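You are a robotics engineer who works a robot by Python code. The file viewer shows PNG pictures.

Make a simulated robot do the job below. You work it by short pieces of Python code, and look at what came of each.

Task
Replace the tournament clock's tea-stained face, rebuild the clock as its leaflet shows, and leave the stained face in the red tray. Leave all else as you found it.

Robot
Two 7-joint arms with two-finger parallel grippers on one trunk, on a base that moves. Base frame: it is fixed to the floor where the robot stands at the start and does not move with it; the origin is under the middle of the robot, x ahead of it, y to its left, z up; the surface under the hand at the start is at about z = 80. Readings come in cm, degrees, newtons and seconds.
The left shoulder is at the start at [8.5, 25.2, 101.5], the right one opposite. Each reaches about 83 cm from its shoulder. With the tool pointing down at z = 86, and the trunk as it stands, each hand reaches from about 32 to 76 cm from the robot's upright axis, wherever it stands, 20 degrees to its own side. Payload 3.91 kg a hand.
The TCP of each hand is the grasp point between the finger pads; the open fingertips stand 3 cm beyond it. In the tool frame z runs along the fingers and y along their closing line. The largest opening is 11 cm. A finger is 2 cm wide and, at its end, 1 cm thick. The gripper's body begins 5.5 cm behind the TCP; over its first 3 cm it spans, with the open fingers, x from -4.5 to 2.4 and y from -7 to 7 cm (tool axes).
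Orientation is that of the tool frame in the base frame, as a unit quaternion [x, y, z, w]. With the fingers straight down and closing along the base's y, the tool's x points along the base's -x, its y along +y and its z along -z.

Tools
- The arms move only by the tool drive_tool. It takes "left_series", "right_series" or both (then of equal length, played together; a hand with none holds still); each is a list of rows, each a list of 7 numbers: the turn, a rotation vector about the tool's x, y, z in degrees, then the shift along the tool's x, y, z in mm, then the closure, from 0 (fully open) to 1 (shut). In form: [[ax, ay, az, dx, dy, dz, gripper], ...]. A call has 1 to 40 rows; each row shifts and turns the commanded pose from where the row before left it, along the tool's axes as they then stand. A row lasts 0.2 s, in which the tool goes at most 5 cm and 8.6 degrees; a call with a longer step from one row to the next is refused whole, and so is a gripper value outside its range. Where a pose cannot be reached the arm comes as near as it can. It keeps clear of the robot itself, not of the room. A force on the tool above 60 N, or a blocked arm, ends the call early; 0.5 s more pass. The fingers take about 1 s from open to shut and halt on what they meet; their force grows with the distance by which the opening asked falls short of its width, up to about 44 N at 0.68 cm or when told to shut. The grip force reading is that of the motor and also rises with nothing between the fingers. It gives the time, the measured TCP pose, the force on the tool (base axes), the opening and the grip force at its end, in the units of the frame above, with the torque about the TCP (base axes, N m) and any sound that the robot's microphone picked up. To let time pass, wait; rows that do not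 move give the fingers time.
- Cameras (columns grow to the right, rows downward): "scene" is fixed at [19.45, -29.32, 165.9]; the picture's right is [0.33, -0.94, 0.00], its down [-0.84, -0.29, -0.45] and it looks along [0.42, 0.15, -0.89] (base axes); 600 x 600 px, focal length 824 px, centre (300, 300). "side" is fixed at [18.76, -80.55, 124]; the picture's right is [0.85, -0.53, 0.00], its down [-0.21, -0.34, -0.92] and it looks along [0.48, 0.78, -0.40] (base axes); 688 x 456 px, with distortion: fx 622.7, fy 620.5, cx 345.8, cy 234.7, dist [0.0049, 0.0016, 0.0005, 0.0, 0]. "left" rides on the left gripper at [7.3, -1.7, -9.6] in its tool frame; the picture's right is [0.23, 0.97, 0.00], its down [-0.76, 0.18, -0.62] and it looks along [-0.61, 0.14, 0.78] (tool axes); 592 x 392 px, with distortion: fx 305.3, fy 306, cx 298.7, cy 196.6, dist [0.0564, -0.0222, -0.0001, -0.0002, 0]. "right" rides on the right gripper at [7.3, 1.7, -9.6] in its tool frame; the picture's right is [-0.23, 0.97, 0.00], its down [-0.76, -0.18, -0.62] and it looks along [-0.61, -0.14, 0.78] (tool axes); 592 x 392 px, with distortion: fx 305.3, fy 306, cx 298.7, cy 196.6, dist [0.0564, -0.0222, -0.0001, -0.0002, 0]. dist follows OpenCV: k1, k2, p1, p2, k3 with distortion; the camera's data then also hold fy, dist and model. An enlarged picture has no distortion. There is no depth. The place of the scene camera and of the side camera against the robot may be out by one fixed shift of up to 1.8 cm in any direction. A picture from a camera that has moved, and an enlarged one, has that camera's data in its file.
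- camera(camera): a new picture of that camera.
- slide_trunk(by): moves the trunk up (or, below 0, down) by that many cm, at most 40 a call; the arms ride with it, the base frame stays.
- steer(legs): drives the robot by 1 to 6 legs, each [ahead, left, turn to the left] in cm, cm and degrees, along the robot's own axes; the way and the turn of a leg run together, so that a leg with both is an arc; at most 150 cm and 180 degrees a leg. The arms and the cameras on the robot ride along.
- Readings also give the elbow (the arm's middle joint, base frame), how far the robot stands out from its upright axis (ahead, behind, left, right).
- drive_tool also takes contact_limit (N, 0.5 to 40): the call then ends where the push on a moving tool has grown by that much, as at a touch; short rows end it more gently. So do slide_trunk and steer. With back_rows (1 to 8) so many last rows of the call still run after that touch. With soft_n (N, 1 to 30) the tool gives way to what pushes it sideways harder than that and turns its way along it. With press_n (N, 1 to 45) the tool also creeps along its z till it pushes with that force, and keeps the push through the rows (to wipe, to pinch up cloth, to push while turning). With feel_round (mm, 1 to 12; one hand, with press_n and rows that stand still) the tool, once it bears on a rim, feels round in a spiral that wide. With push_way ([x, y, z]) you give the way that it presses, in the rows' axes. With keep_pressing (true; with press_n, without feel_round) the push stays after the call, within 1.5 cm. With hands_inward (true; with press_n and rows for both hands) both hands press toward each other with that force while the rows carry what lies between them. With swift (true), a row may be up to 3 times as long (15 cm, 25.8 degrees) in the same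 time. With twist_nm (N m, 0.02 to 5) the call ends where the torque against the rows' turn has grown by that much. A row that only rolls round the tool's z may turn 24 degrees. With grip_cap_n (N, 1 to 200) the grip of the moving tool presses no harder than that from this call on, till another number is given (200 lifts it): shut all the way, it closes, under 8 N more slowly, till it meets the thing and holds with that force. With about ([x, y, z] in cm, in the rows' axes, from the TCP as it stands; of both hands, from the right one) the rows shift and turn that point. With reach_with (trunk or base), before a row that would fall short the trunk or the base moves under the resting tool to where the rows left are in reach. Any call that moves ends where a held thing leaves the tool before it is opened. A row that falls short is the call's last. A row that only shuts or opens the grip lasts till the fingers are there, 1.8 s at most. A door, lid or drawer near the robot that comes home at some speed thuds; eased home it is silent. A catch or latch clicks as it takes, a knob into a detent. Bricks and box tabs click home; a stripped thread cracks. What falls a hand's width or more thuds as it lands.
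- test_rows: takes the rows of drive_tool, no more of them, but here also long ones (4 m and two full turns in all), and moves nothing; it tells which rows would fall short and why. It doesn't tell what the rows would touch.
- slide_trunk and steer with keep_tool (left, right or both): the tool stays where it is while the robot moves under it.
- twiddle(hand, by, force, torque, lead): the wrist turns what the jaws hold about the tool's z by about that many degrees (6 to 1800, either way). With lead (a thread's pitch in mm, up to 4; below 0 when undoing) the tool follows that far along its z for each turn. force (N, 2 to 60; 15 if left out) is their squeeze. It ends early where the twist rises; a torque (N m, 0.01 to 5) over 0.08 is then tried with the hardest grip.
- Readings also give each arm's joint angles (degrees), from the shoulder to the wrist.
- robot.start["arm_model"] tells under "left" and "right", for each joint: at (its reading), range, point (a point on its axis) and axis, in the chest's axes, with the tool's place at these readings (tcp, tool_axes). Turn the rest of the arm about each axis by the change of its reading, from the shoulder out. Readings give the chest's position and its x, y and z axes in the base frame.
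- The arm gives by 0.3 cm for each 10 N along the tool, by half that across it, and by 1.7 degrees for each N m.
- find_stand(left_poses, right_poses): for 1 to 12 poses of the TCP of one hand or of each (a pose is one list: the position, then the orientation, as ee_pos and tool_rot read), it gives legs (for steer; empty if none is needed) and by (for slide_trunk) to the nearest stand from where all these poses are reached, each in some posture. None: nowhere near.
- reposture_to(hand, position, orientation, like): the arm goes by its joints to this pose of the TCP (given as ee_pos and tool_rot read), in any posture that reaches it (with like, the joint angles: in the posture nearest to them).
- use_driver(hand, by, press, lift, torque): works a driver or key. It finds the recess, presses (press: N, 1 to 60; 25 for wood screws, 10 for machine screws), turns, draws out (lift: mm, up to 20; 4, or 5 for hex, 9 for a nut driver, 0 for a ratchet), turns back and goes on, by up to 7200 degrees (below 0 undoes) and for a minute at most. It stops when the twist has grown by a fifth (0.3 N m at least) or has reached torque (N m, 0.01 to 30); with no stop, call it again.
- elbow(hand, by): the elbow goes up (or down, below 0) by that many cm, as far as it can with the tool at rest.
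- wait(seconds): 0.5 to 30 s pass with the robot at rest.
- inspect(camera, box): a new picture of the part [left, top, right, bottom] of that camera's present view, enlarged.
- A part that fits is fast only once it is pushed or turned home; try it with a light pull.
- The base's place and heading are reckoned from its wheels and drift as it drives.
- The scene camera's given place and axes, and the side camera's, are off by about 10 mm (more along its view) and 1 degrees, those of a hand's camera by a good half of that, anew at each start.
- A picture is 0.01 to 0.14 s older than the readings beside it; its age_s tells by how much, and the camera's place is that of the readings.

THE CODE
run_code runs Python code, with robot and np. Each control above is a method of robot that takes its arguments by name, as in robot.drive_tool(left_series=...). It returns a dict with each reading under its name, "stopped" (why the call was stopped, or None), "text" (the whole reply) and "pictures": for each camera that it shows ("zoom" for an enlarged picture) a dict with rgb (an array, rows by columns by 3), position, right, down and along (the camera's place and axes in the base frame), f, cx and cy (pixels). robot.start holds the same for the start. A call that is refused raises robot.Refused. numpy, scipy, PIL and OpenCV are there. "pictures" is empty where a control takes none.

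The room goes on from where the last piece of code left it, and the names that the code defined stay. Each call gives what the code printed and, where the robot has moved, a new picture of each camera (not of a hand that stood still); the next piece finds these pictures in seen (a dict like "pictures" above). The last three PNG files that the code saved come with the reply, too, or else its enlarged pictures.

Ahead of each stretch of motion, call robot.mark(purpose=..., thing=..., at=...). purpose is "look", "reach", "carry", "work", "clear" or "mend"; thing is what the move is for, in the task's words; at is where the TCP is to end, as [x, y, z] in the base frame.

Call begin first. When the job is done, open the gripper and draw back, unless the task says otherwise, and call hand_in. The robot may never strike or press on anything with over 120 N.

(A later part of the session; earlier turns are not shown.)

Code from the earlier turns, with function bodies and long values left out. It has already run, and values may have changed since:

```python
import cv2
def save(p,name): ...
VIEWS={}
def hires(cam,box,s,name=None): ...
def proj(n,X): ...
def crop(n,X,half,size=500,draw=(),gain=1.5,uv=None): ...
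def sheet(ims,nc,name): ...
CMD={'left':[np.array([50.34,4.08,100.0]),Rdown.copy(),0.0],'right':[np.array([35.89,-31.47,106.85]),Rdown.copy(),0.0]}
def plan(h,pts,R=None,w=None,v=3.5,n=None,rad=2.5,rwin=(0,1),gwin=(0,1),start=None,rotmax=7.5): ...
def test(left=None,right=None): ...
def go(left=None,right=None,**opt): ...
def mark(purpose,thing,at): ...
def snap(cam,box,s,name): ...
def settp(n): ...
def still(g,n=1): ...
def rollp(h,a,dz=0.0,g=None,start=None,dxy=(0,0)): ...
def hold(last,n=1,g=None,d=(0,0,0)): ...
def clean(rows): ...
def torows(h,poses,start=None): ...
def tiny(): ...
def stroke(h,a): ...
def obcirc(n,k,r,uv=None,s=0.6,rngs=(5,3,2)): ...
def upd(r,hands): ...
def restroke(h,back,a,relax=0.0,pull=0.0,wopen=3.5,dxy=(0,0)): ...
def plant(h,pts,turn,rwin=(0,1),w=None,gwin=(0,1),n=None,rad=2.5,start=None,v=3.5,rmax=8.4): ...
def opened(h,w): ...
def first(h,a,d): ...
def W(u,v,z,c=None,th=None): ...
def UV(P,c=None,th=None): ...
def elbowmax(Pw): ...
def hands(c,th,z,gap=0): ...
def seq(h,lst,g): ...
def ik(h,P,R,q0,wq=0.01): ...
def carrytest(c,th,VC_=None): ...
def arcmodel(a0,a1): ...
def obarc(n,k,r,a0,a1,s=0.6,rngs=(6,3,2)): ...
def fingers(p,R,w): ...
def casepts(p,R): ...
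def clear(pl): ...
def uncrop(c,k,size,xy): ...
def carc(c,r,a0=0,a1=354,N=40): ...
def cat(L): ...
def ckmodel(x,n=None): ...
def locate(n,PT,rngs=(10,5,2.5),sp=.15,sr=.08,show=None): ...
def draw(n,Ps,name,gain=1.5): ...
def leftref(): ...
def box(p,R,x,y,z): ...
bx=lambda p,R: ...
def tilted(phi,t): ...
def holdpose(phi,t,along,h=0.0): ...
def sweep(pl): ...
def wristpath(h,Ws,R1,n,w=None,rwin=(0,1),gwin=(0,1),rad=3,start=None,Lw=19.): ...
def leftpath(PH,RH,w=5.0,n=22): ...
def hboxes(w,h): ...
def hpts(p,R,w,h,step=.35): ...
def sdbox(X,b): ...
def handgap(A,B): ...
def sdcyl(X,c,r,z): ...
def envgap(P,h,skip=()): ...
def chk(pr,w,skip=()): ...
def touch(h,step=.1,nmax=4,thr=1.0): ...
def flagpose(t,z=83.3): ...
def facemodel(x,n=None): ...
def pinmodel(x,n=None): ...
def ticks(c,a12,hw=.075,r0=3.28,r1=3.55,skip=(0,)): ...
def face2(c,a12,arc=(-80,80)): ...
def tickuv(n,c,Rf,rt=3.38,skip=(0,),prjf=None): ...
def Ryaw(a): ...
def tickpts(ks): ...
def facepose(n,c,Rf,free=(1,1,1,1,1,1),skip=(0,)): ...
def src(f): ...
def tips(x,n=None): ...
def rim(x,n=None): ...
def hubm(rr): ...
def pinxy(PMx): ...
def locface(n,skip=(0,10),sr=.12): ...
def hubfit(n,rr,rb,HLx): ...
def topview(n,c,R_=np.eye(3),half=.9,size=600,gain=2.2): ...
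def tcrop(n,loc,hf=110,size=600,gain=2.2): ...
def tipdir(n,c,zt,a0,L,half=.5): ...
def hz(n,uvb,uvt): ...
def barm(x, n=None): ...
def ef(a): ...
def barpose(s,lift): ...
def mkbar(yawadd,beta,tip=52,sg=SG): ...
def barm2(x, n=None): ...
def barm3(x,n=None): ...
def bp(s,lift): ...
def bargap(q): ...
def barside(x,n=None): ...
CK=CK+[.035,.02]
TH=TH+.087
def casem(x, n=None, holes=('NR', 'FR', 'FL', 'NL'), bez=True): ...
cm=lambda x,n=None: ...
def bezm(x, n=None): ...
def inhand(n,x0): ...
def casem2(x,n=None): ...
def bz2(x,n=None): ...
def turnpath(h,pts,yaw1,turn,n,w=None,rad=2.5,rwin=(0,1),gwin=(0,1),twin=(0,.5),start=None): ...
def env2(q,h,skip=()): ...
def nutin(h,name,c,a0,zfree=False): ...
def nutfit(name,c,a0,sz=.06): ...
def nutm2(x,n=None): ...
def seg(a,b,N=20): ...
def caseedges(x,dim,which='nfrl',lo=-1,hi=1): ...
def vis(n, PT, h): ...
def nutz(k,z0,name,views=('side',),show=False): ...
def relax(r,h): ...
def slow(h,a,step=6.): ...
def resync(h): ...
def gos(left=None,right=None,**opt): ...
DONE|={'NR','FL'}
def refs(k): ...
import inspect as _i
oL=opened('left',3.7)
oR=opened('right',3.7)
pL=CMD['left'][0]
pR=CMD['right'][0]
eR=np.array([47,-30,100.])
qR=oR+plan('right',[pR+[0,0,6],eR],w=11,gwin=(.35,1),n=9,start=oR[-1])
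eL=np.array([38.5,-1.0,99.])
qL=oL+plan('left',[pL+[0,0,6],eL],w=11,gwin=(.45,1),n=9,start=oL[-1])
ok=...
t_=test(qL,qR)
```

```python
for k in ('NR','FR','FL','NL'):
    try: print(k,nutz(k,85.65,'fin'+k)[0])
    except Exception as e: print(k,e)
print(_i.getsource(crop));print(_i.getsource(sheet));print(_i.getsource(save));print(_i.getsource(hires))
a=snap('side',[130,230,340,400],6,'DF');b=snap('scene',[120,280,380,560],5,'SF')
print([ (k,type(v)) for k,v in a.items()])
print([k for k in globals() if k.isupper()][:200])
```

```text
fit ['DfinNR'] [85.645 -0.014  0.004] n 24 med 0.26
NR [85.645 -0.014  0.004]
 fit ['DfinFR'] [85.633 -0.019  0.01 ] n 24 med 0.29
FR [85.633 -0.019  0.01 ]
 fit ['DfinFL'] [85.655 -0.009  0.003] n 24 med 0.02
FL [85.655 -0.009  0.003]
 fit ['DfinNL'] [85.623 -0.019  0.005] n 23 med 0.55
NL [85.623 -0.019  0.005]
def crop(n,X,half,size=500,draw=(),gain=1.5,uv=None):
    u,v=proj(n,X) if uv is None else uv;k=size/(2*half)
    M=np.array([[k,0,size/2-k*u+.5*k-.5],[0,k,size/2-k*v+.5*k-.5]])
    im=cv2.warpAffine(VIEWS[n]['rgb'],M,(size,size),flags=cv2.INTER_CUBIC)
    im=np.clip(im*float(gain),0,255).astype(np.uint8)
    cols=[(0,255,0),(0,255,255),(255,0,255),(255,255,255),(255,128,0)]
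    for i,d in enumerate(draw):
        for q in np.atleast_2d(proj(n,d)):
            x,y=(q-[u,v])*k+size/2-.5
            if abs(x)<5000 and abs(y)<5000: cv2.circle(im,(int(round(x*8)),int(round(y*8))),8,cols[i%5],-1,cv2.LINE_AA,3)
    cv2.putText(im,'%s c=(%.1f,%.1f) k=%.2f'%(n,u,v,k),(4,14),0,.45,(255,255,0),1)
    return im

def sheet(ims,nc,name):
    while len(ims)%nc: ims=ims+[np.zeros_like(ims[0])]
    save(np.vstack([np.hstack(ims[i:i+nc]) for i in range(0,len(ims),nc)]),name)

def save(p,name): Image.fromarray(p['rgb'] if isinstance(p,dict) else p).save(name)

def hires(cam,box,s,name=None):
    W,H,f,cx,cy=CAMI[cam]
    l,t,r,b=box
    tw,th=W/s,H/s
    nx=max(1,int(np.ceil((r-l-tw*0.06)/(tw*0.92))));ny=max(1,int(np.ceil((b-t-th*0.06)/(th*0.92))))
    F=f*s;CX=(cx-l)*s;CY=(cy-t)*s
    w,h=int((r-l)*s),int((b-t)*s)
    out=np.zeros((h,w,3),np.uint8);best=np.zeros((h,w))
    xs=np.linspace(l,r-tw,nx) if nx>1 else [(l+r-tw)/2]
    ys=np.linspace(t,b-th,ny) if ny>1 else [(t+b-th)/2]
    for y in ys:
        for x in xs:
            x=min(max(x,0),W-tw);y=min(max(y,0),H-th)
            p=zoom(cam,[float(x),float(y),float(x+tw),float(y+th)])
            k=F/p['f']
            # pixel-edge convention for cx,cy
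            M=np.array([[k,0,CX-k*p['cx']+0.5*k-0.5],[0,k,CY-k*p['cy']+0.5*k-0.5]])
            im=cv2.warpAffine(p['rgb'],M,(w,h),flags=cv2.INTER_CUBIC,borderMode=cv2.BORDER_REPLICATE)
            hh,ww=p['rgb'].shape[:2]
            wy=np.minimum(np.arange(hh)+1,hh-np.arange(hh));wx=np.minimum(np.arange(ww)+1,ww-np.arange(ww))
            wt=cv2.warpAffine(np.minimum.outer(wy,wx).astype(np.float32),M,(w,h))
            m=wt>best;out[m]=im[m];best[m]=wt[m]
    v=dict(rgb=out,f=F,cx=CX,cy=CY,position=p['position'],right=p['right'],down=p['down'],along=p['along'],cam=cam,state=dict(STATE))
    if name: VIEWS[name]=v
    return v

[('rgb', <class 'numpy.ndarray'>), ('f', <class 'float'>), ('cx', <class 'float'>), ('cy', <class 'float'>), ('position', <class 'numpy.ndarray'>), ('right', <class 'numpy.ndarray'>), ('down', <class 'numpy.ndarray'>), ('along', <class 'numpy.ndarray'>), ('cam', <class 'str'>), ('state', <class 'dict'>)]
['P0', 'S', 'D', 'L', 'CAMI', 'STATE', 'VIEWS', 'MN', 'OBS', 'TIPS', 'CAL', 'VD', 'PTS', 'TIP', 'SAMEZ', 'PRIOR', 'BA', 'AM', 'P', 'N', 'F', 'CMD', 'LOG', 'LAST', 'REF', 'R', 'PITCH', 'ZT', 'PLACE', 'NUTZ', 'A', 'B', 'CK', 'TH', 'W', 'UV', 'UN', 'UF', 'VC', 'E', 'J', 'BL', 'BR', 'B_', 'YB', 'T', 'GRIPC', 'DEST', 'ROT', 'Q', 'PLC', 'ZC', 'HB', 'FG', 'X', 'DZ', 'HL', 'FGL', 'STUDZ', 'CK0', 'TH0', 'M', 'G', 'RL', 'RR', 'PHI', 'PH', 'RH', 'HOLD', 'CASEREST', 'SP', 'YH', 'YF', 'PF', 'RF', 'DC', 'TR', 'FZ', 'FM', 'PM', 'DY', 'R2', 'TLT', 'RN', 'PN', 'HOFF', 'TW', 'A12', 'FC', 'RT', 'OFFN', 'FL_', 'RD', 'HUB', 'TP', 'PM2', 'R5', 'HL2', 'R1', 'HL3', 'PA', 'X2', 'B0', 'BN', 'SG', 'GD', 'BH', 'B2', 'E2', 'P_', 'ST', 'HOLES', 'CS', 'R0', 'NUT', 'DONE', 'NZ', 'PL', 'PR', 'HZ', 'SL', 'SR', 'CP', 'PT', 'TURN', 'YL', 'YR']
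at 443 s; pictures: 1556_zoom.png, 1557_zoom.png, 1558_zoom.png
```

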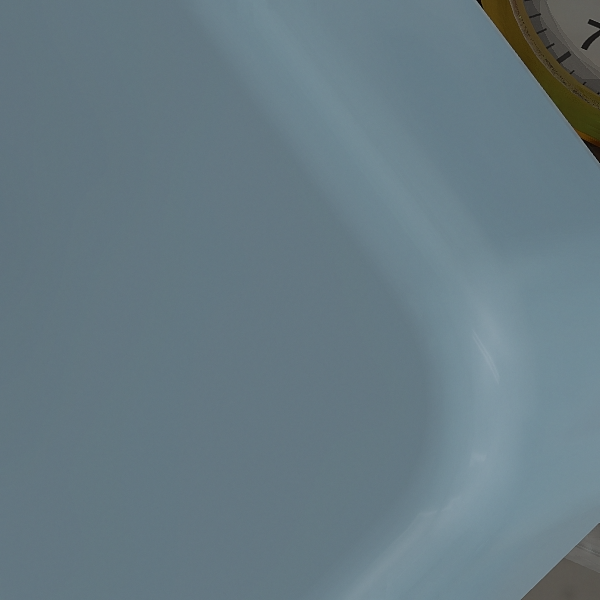

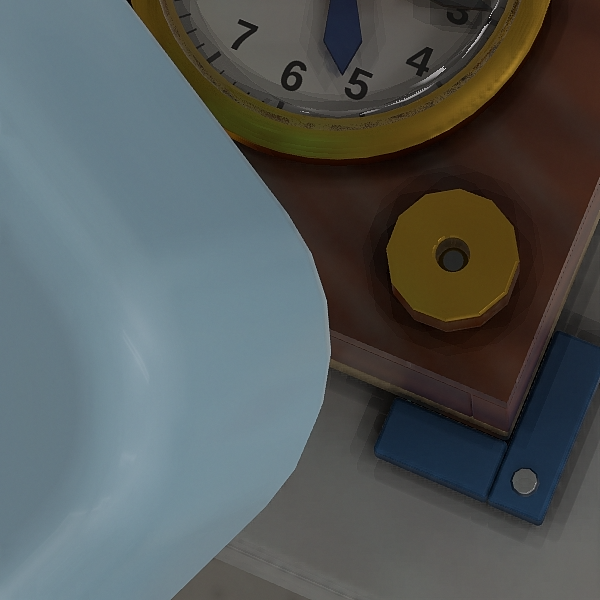

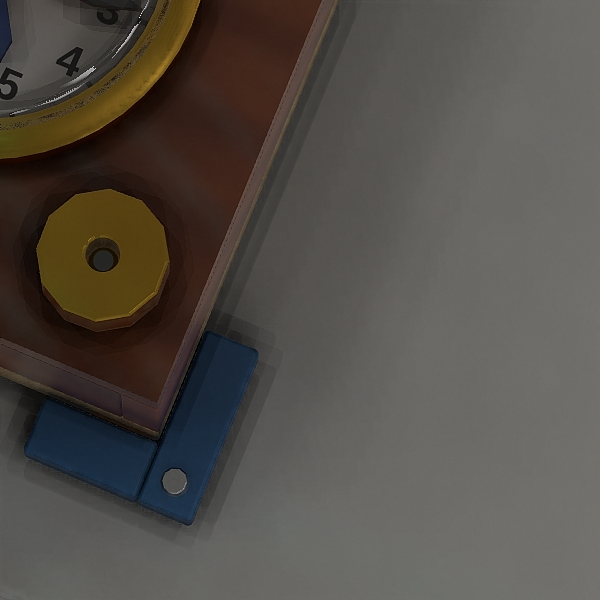

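```python
def g(im,k=1.6): return np.clip(im*k,0,255).astype(np.uint8)
C=W(0,0,84)
sheet([crop('S0',C,VIEWS['S0']['f']/824*130,800),crop('SF',C,5*130,800)],2,'cmp_scene.png')
sheet([crop('D0',C,VIEWS['D0']['f']/622.7*110,800),crop('DF',C,6*110,800)],2,'cmp_side.png')
lf=snap('side',[455,275,550,375],6,'LF')
l2=snap('left',[50,0,350,210],4,'LC')
im1=cv2.resize(g(lf['rgb']),(798,840));im2=g(l2['rgb'],1.3)[::-1,::-1]
save(np.hstack([im1,im2]),'cmp_leaf.png')
```

```text
LC cam-cmd [-0.034  0.076 -0.069] [-0.122  0.072  0.191] ee-cmd [-0.2  -0.02  0.12]
at 443 s; pictures: cmp_scene.png, cmp_side.png, cmp_leaf.png
```

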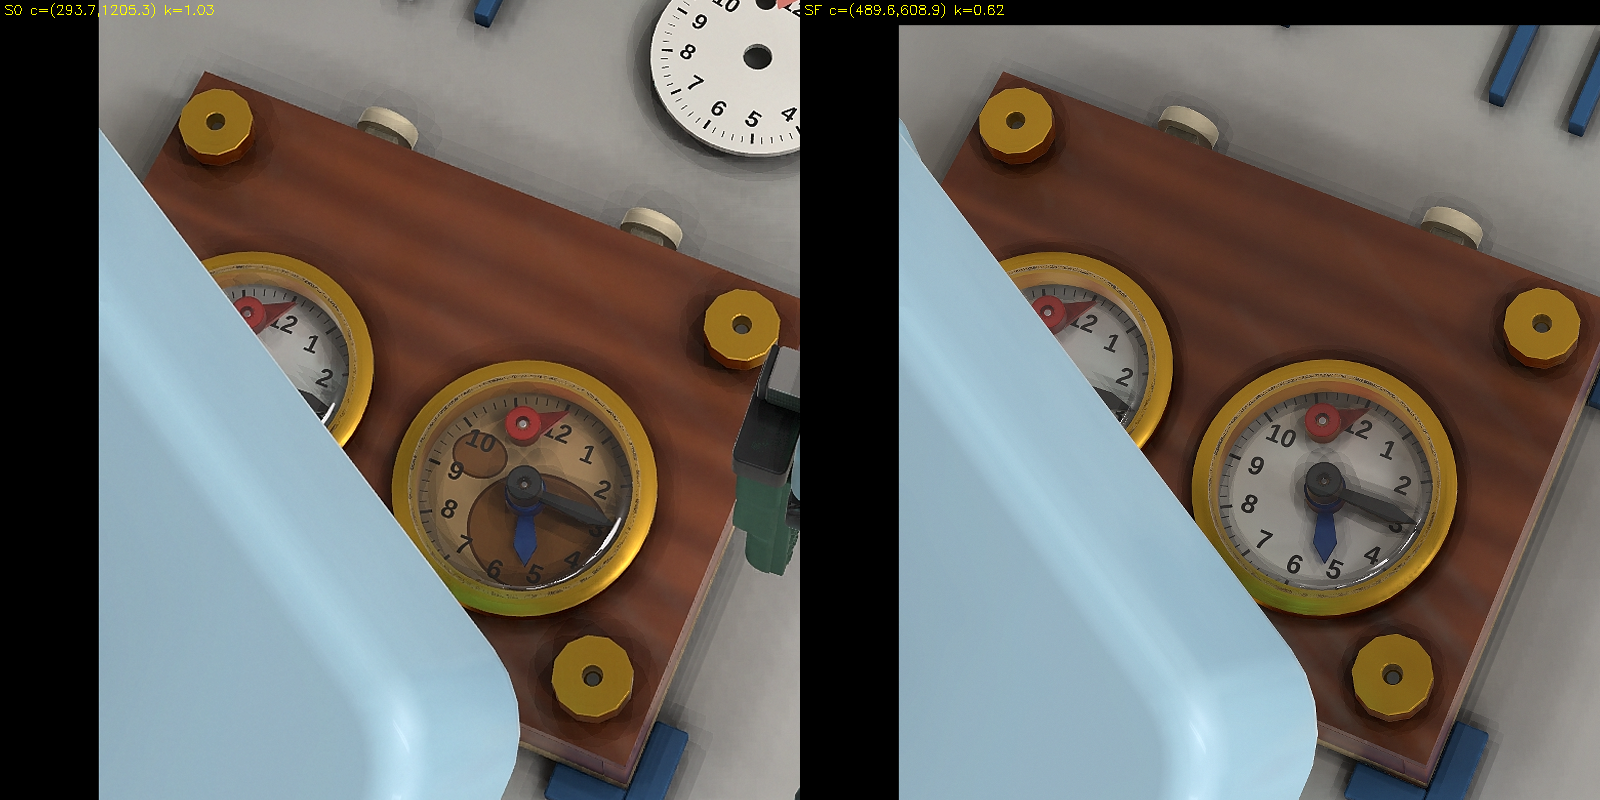

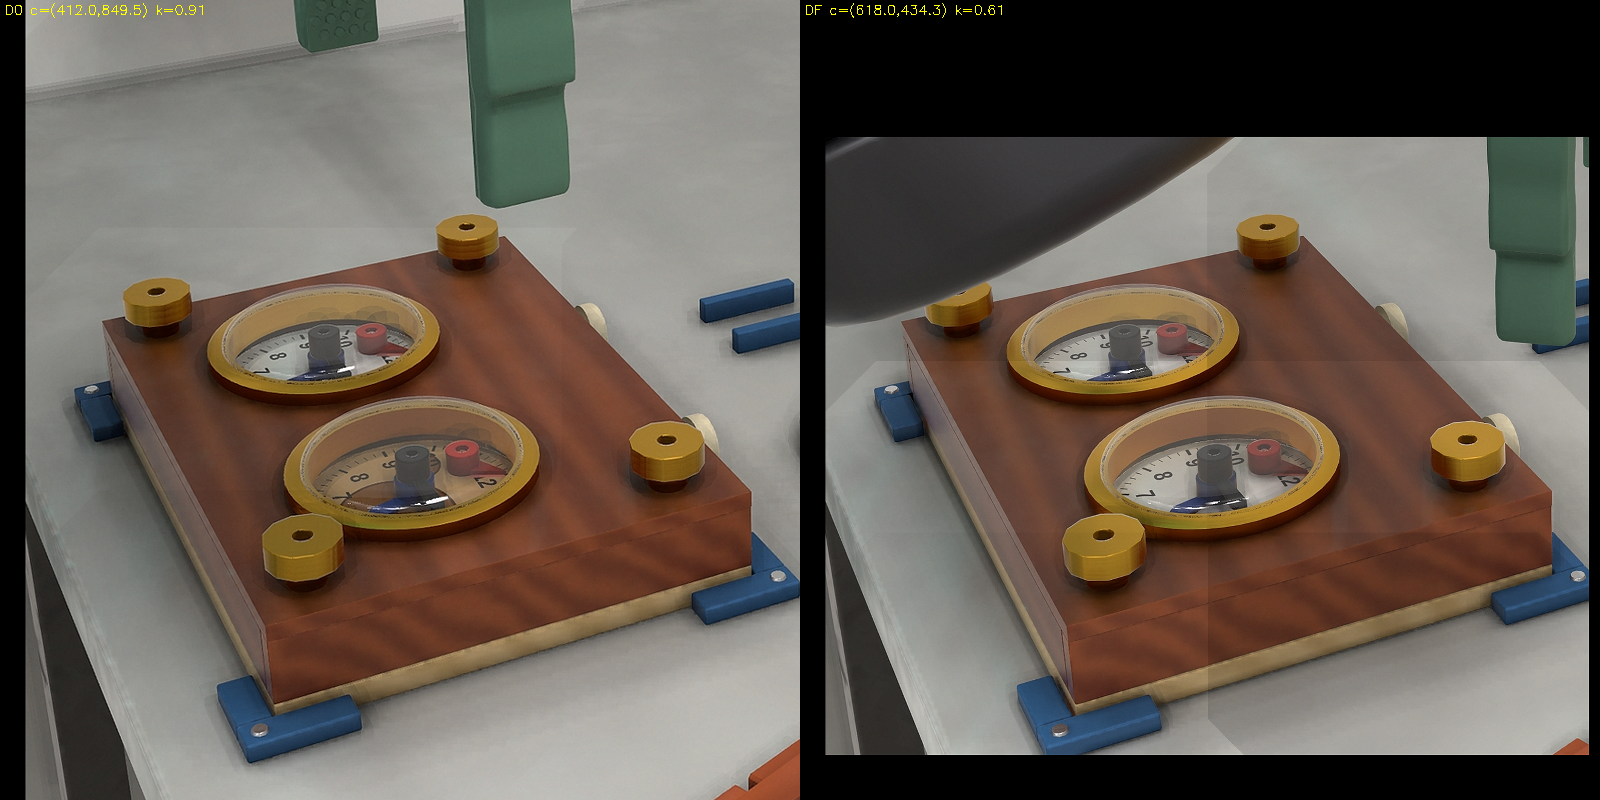

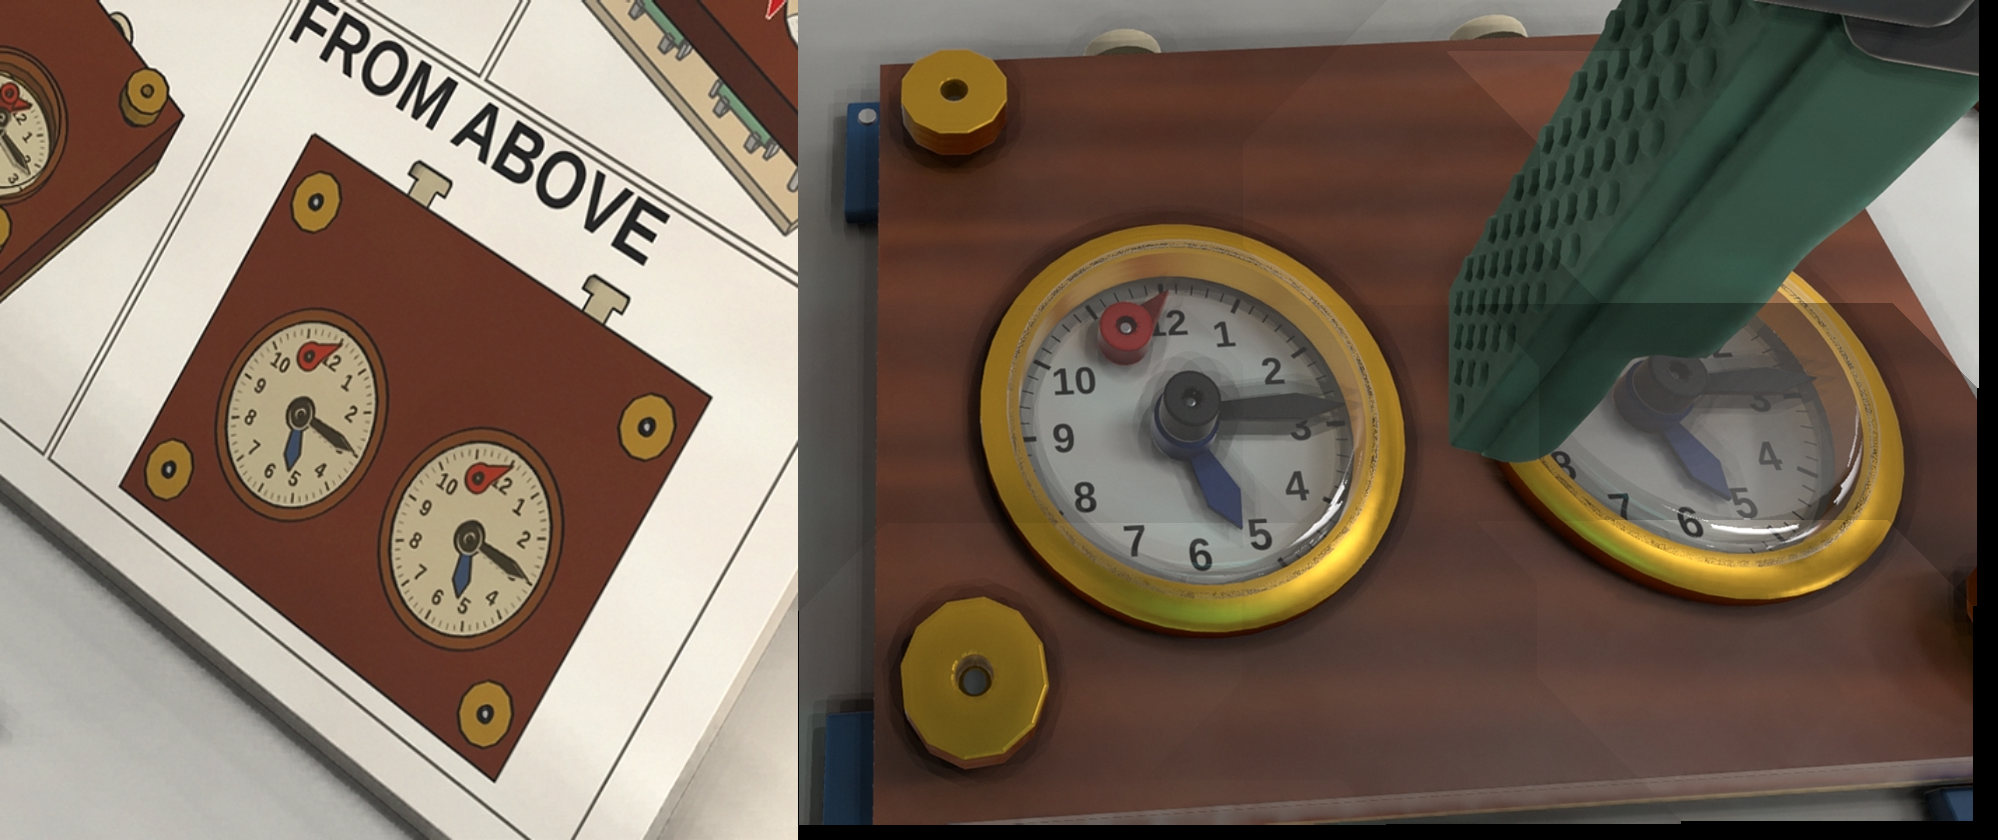

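```python
def ortho(n,c,z,half=4.2,size=700):
    us=np.linspace(half,-half,size);vs=np.linspace(half,-half,size)
    U_,V_=np.meshgrid(us,vs,indexing='ij')
    a=np.radians(TH);X_=np.stack([CK[0]+(c[0]+U_)*np.cos(a)-(c[1]+V_)*np.sin(a),CK[1]+(c[0]+U_)*np.sin(a)+(c[1]+V_)*np.cos(a),np.full_like(U_,z)],-1).reshape(-1,3)
    uv=np.asarray(proj(n,X_)).reshape(size,size,2).astype(np.float32)-.5
    im=cv2.remap(VIEWS[n]['rgb'],uv[...,0],uv[...,1],cv2.INTER_CUBIC)
    im=g(im,1.7)
    for t in range(0,size,int(size/(2*half)*1+.5)): 
        cv2.line(im,(t,0),(t,size),(0,255,0),1);cv2.line(im,(0,t),(size,t),(0,255,0),1)
    cv2.putText(im,n,(4,16),0,.6,(255,255,0),2)
    return im
sheet([ortho(n,(-1.2,-5.2),82.955) for n in ('S0','D0','SF','DF')],2,'ortho.png')
```

```text
at 443 s; pictures: ortho.png
```

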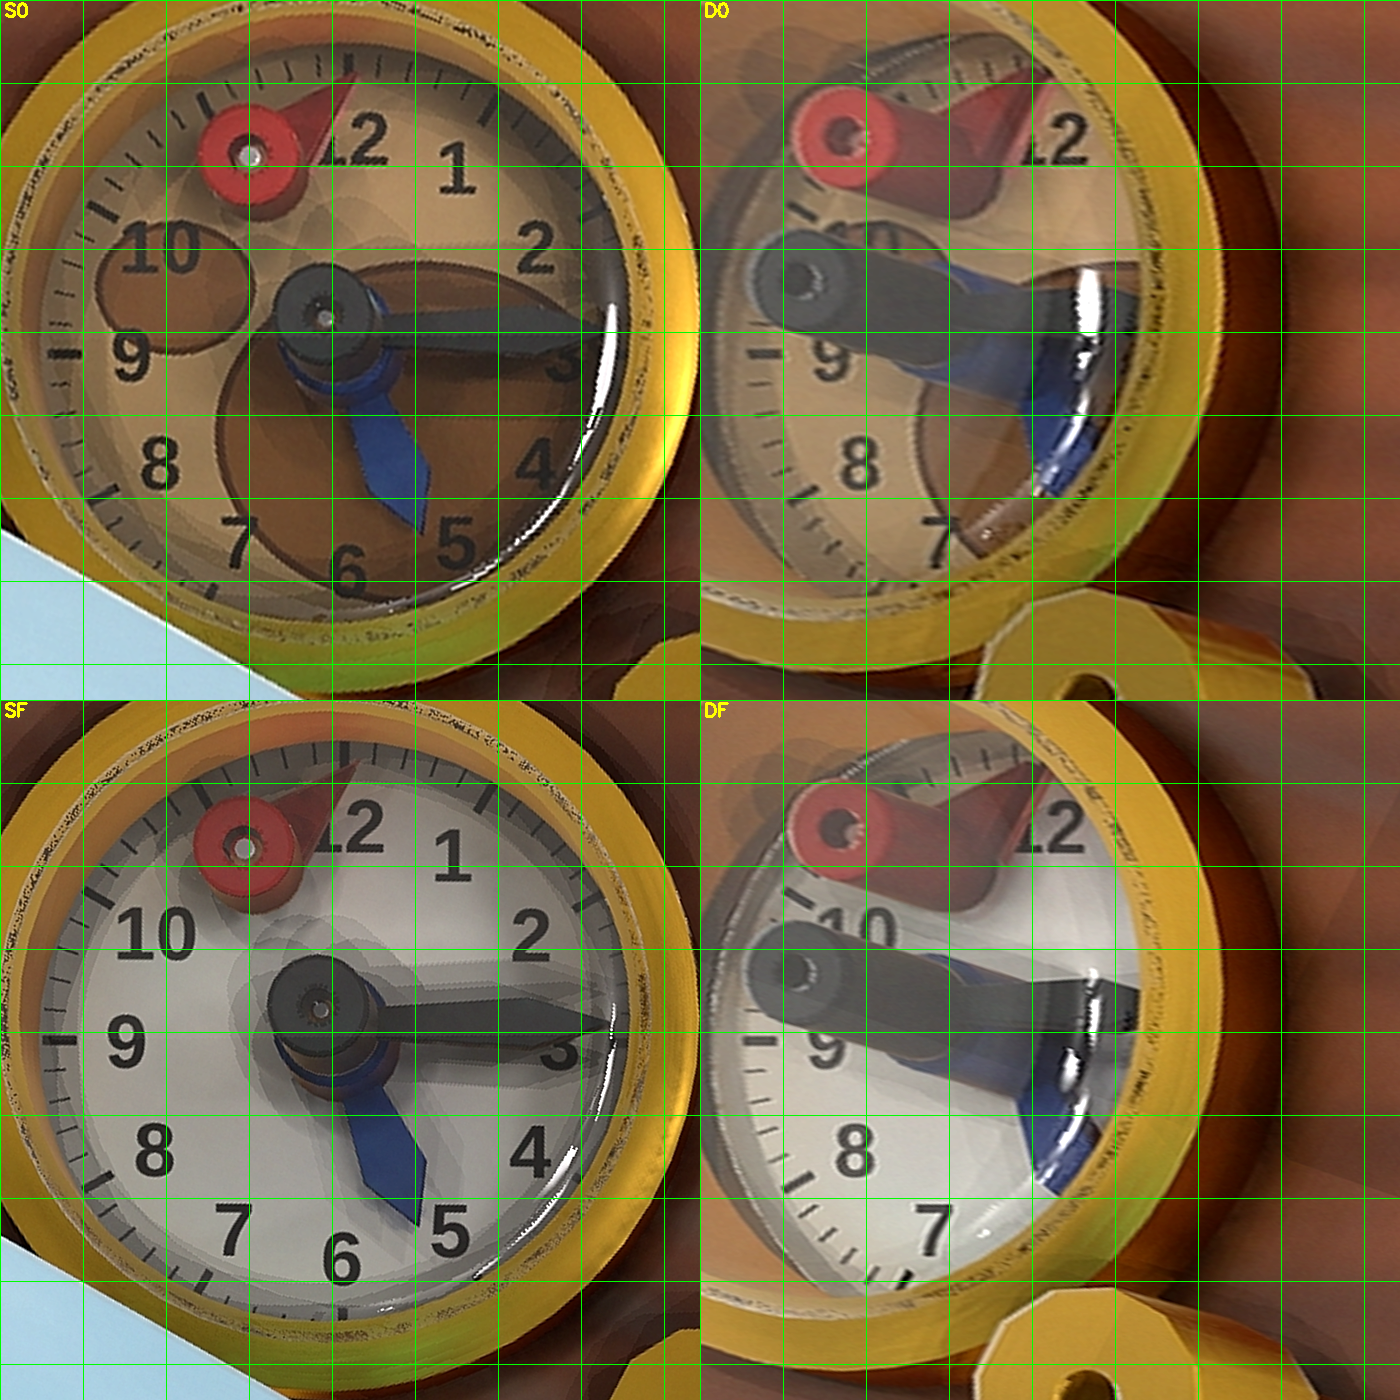

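Request:
hand_in()

```text
Handed in.
```

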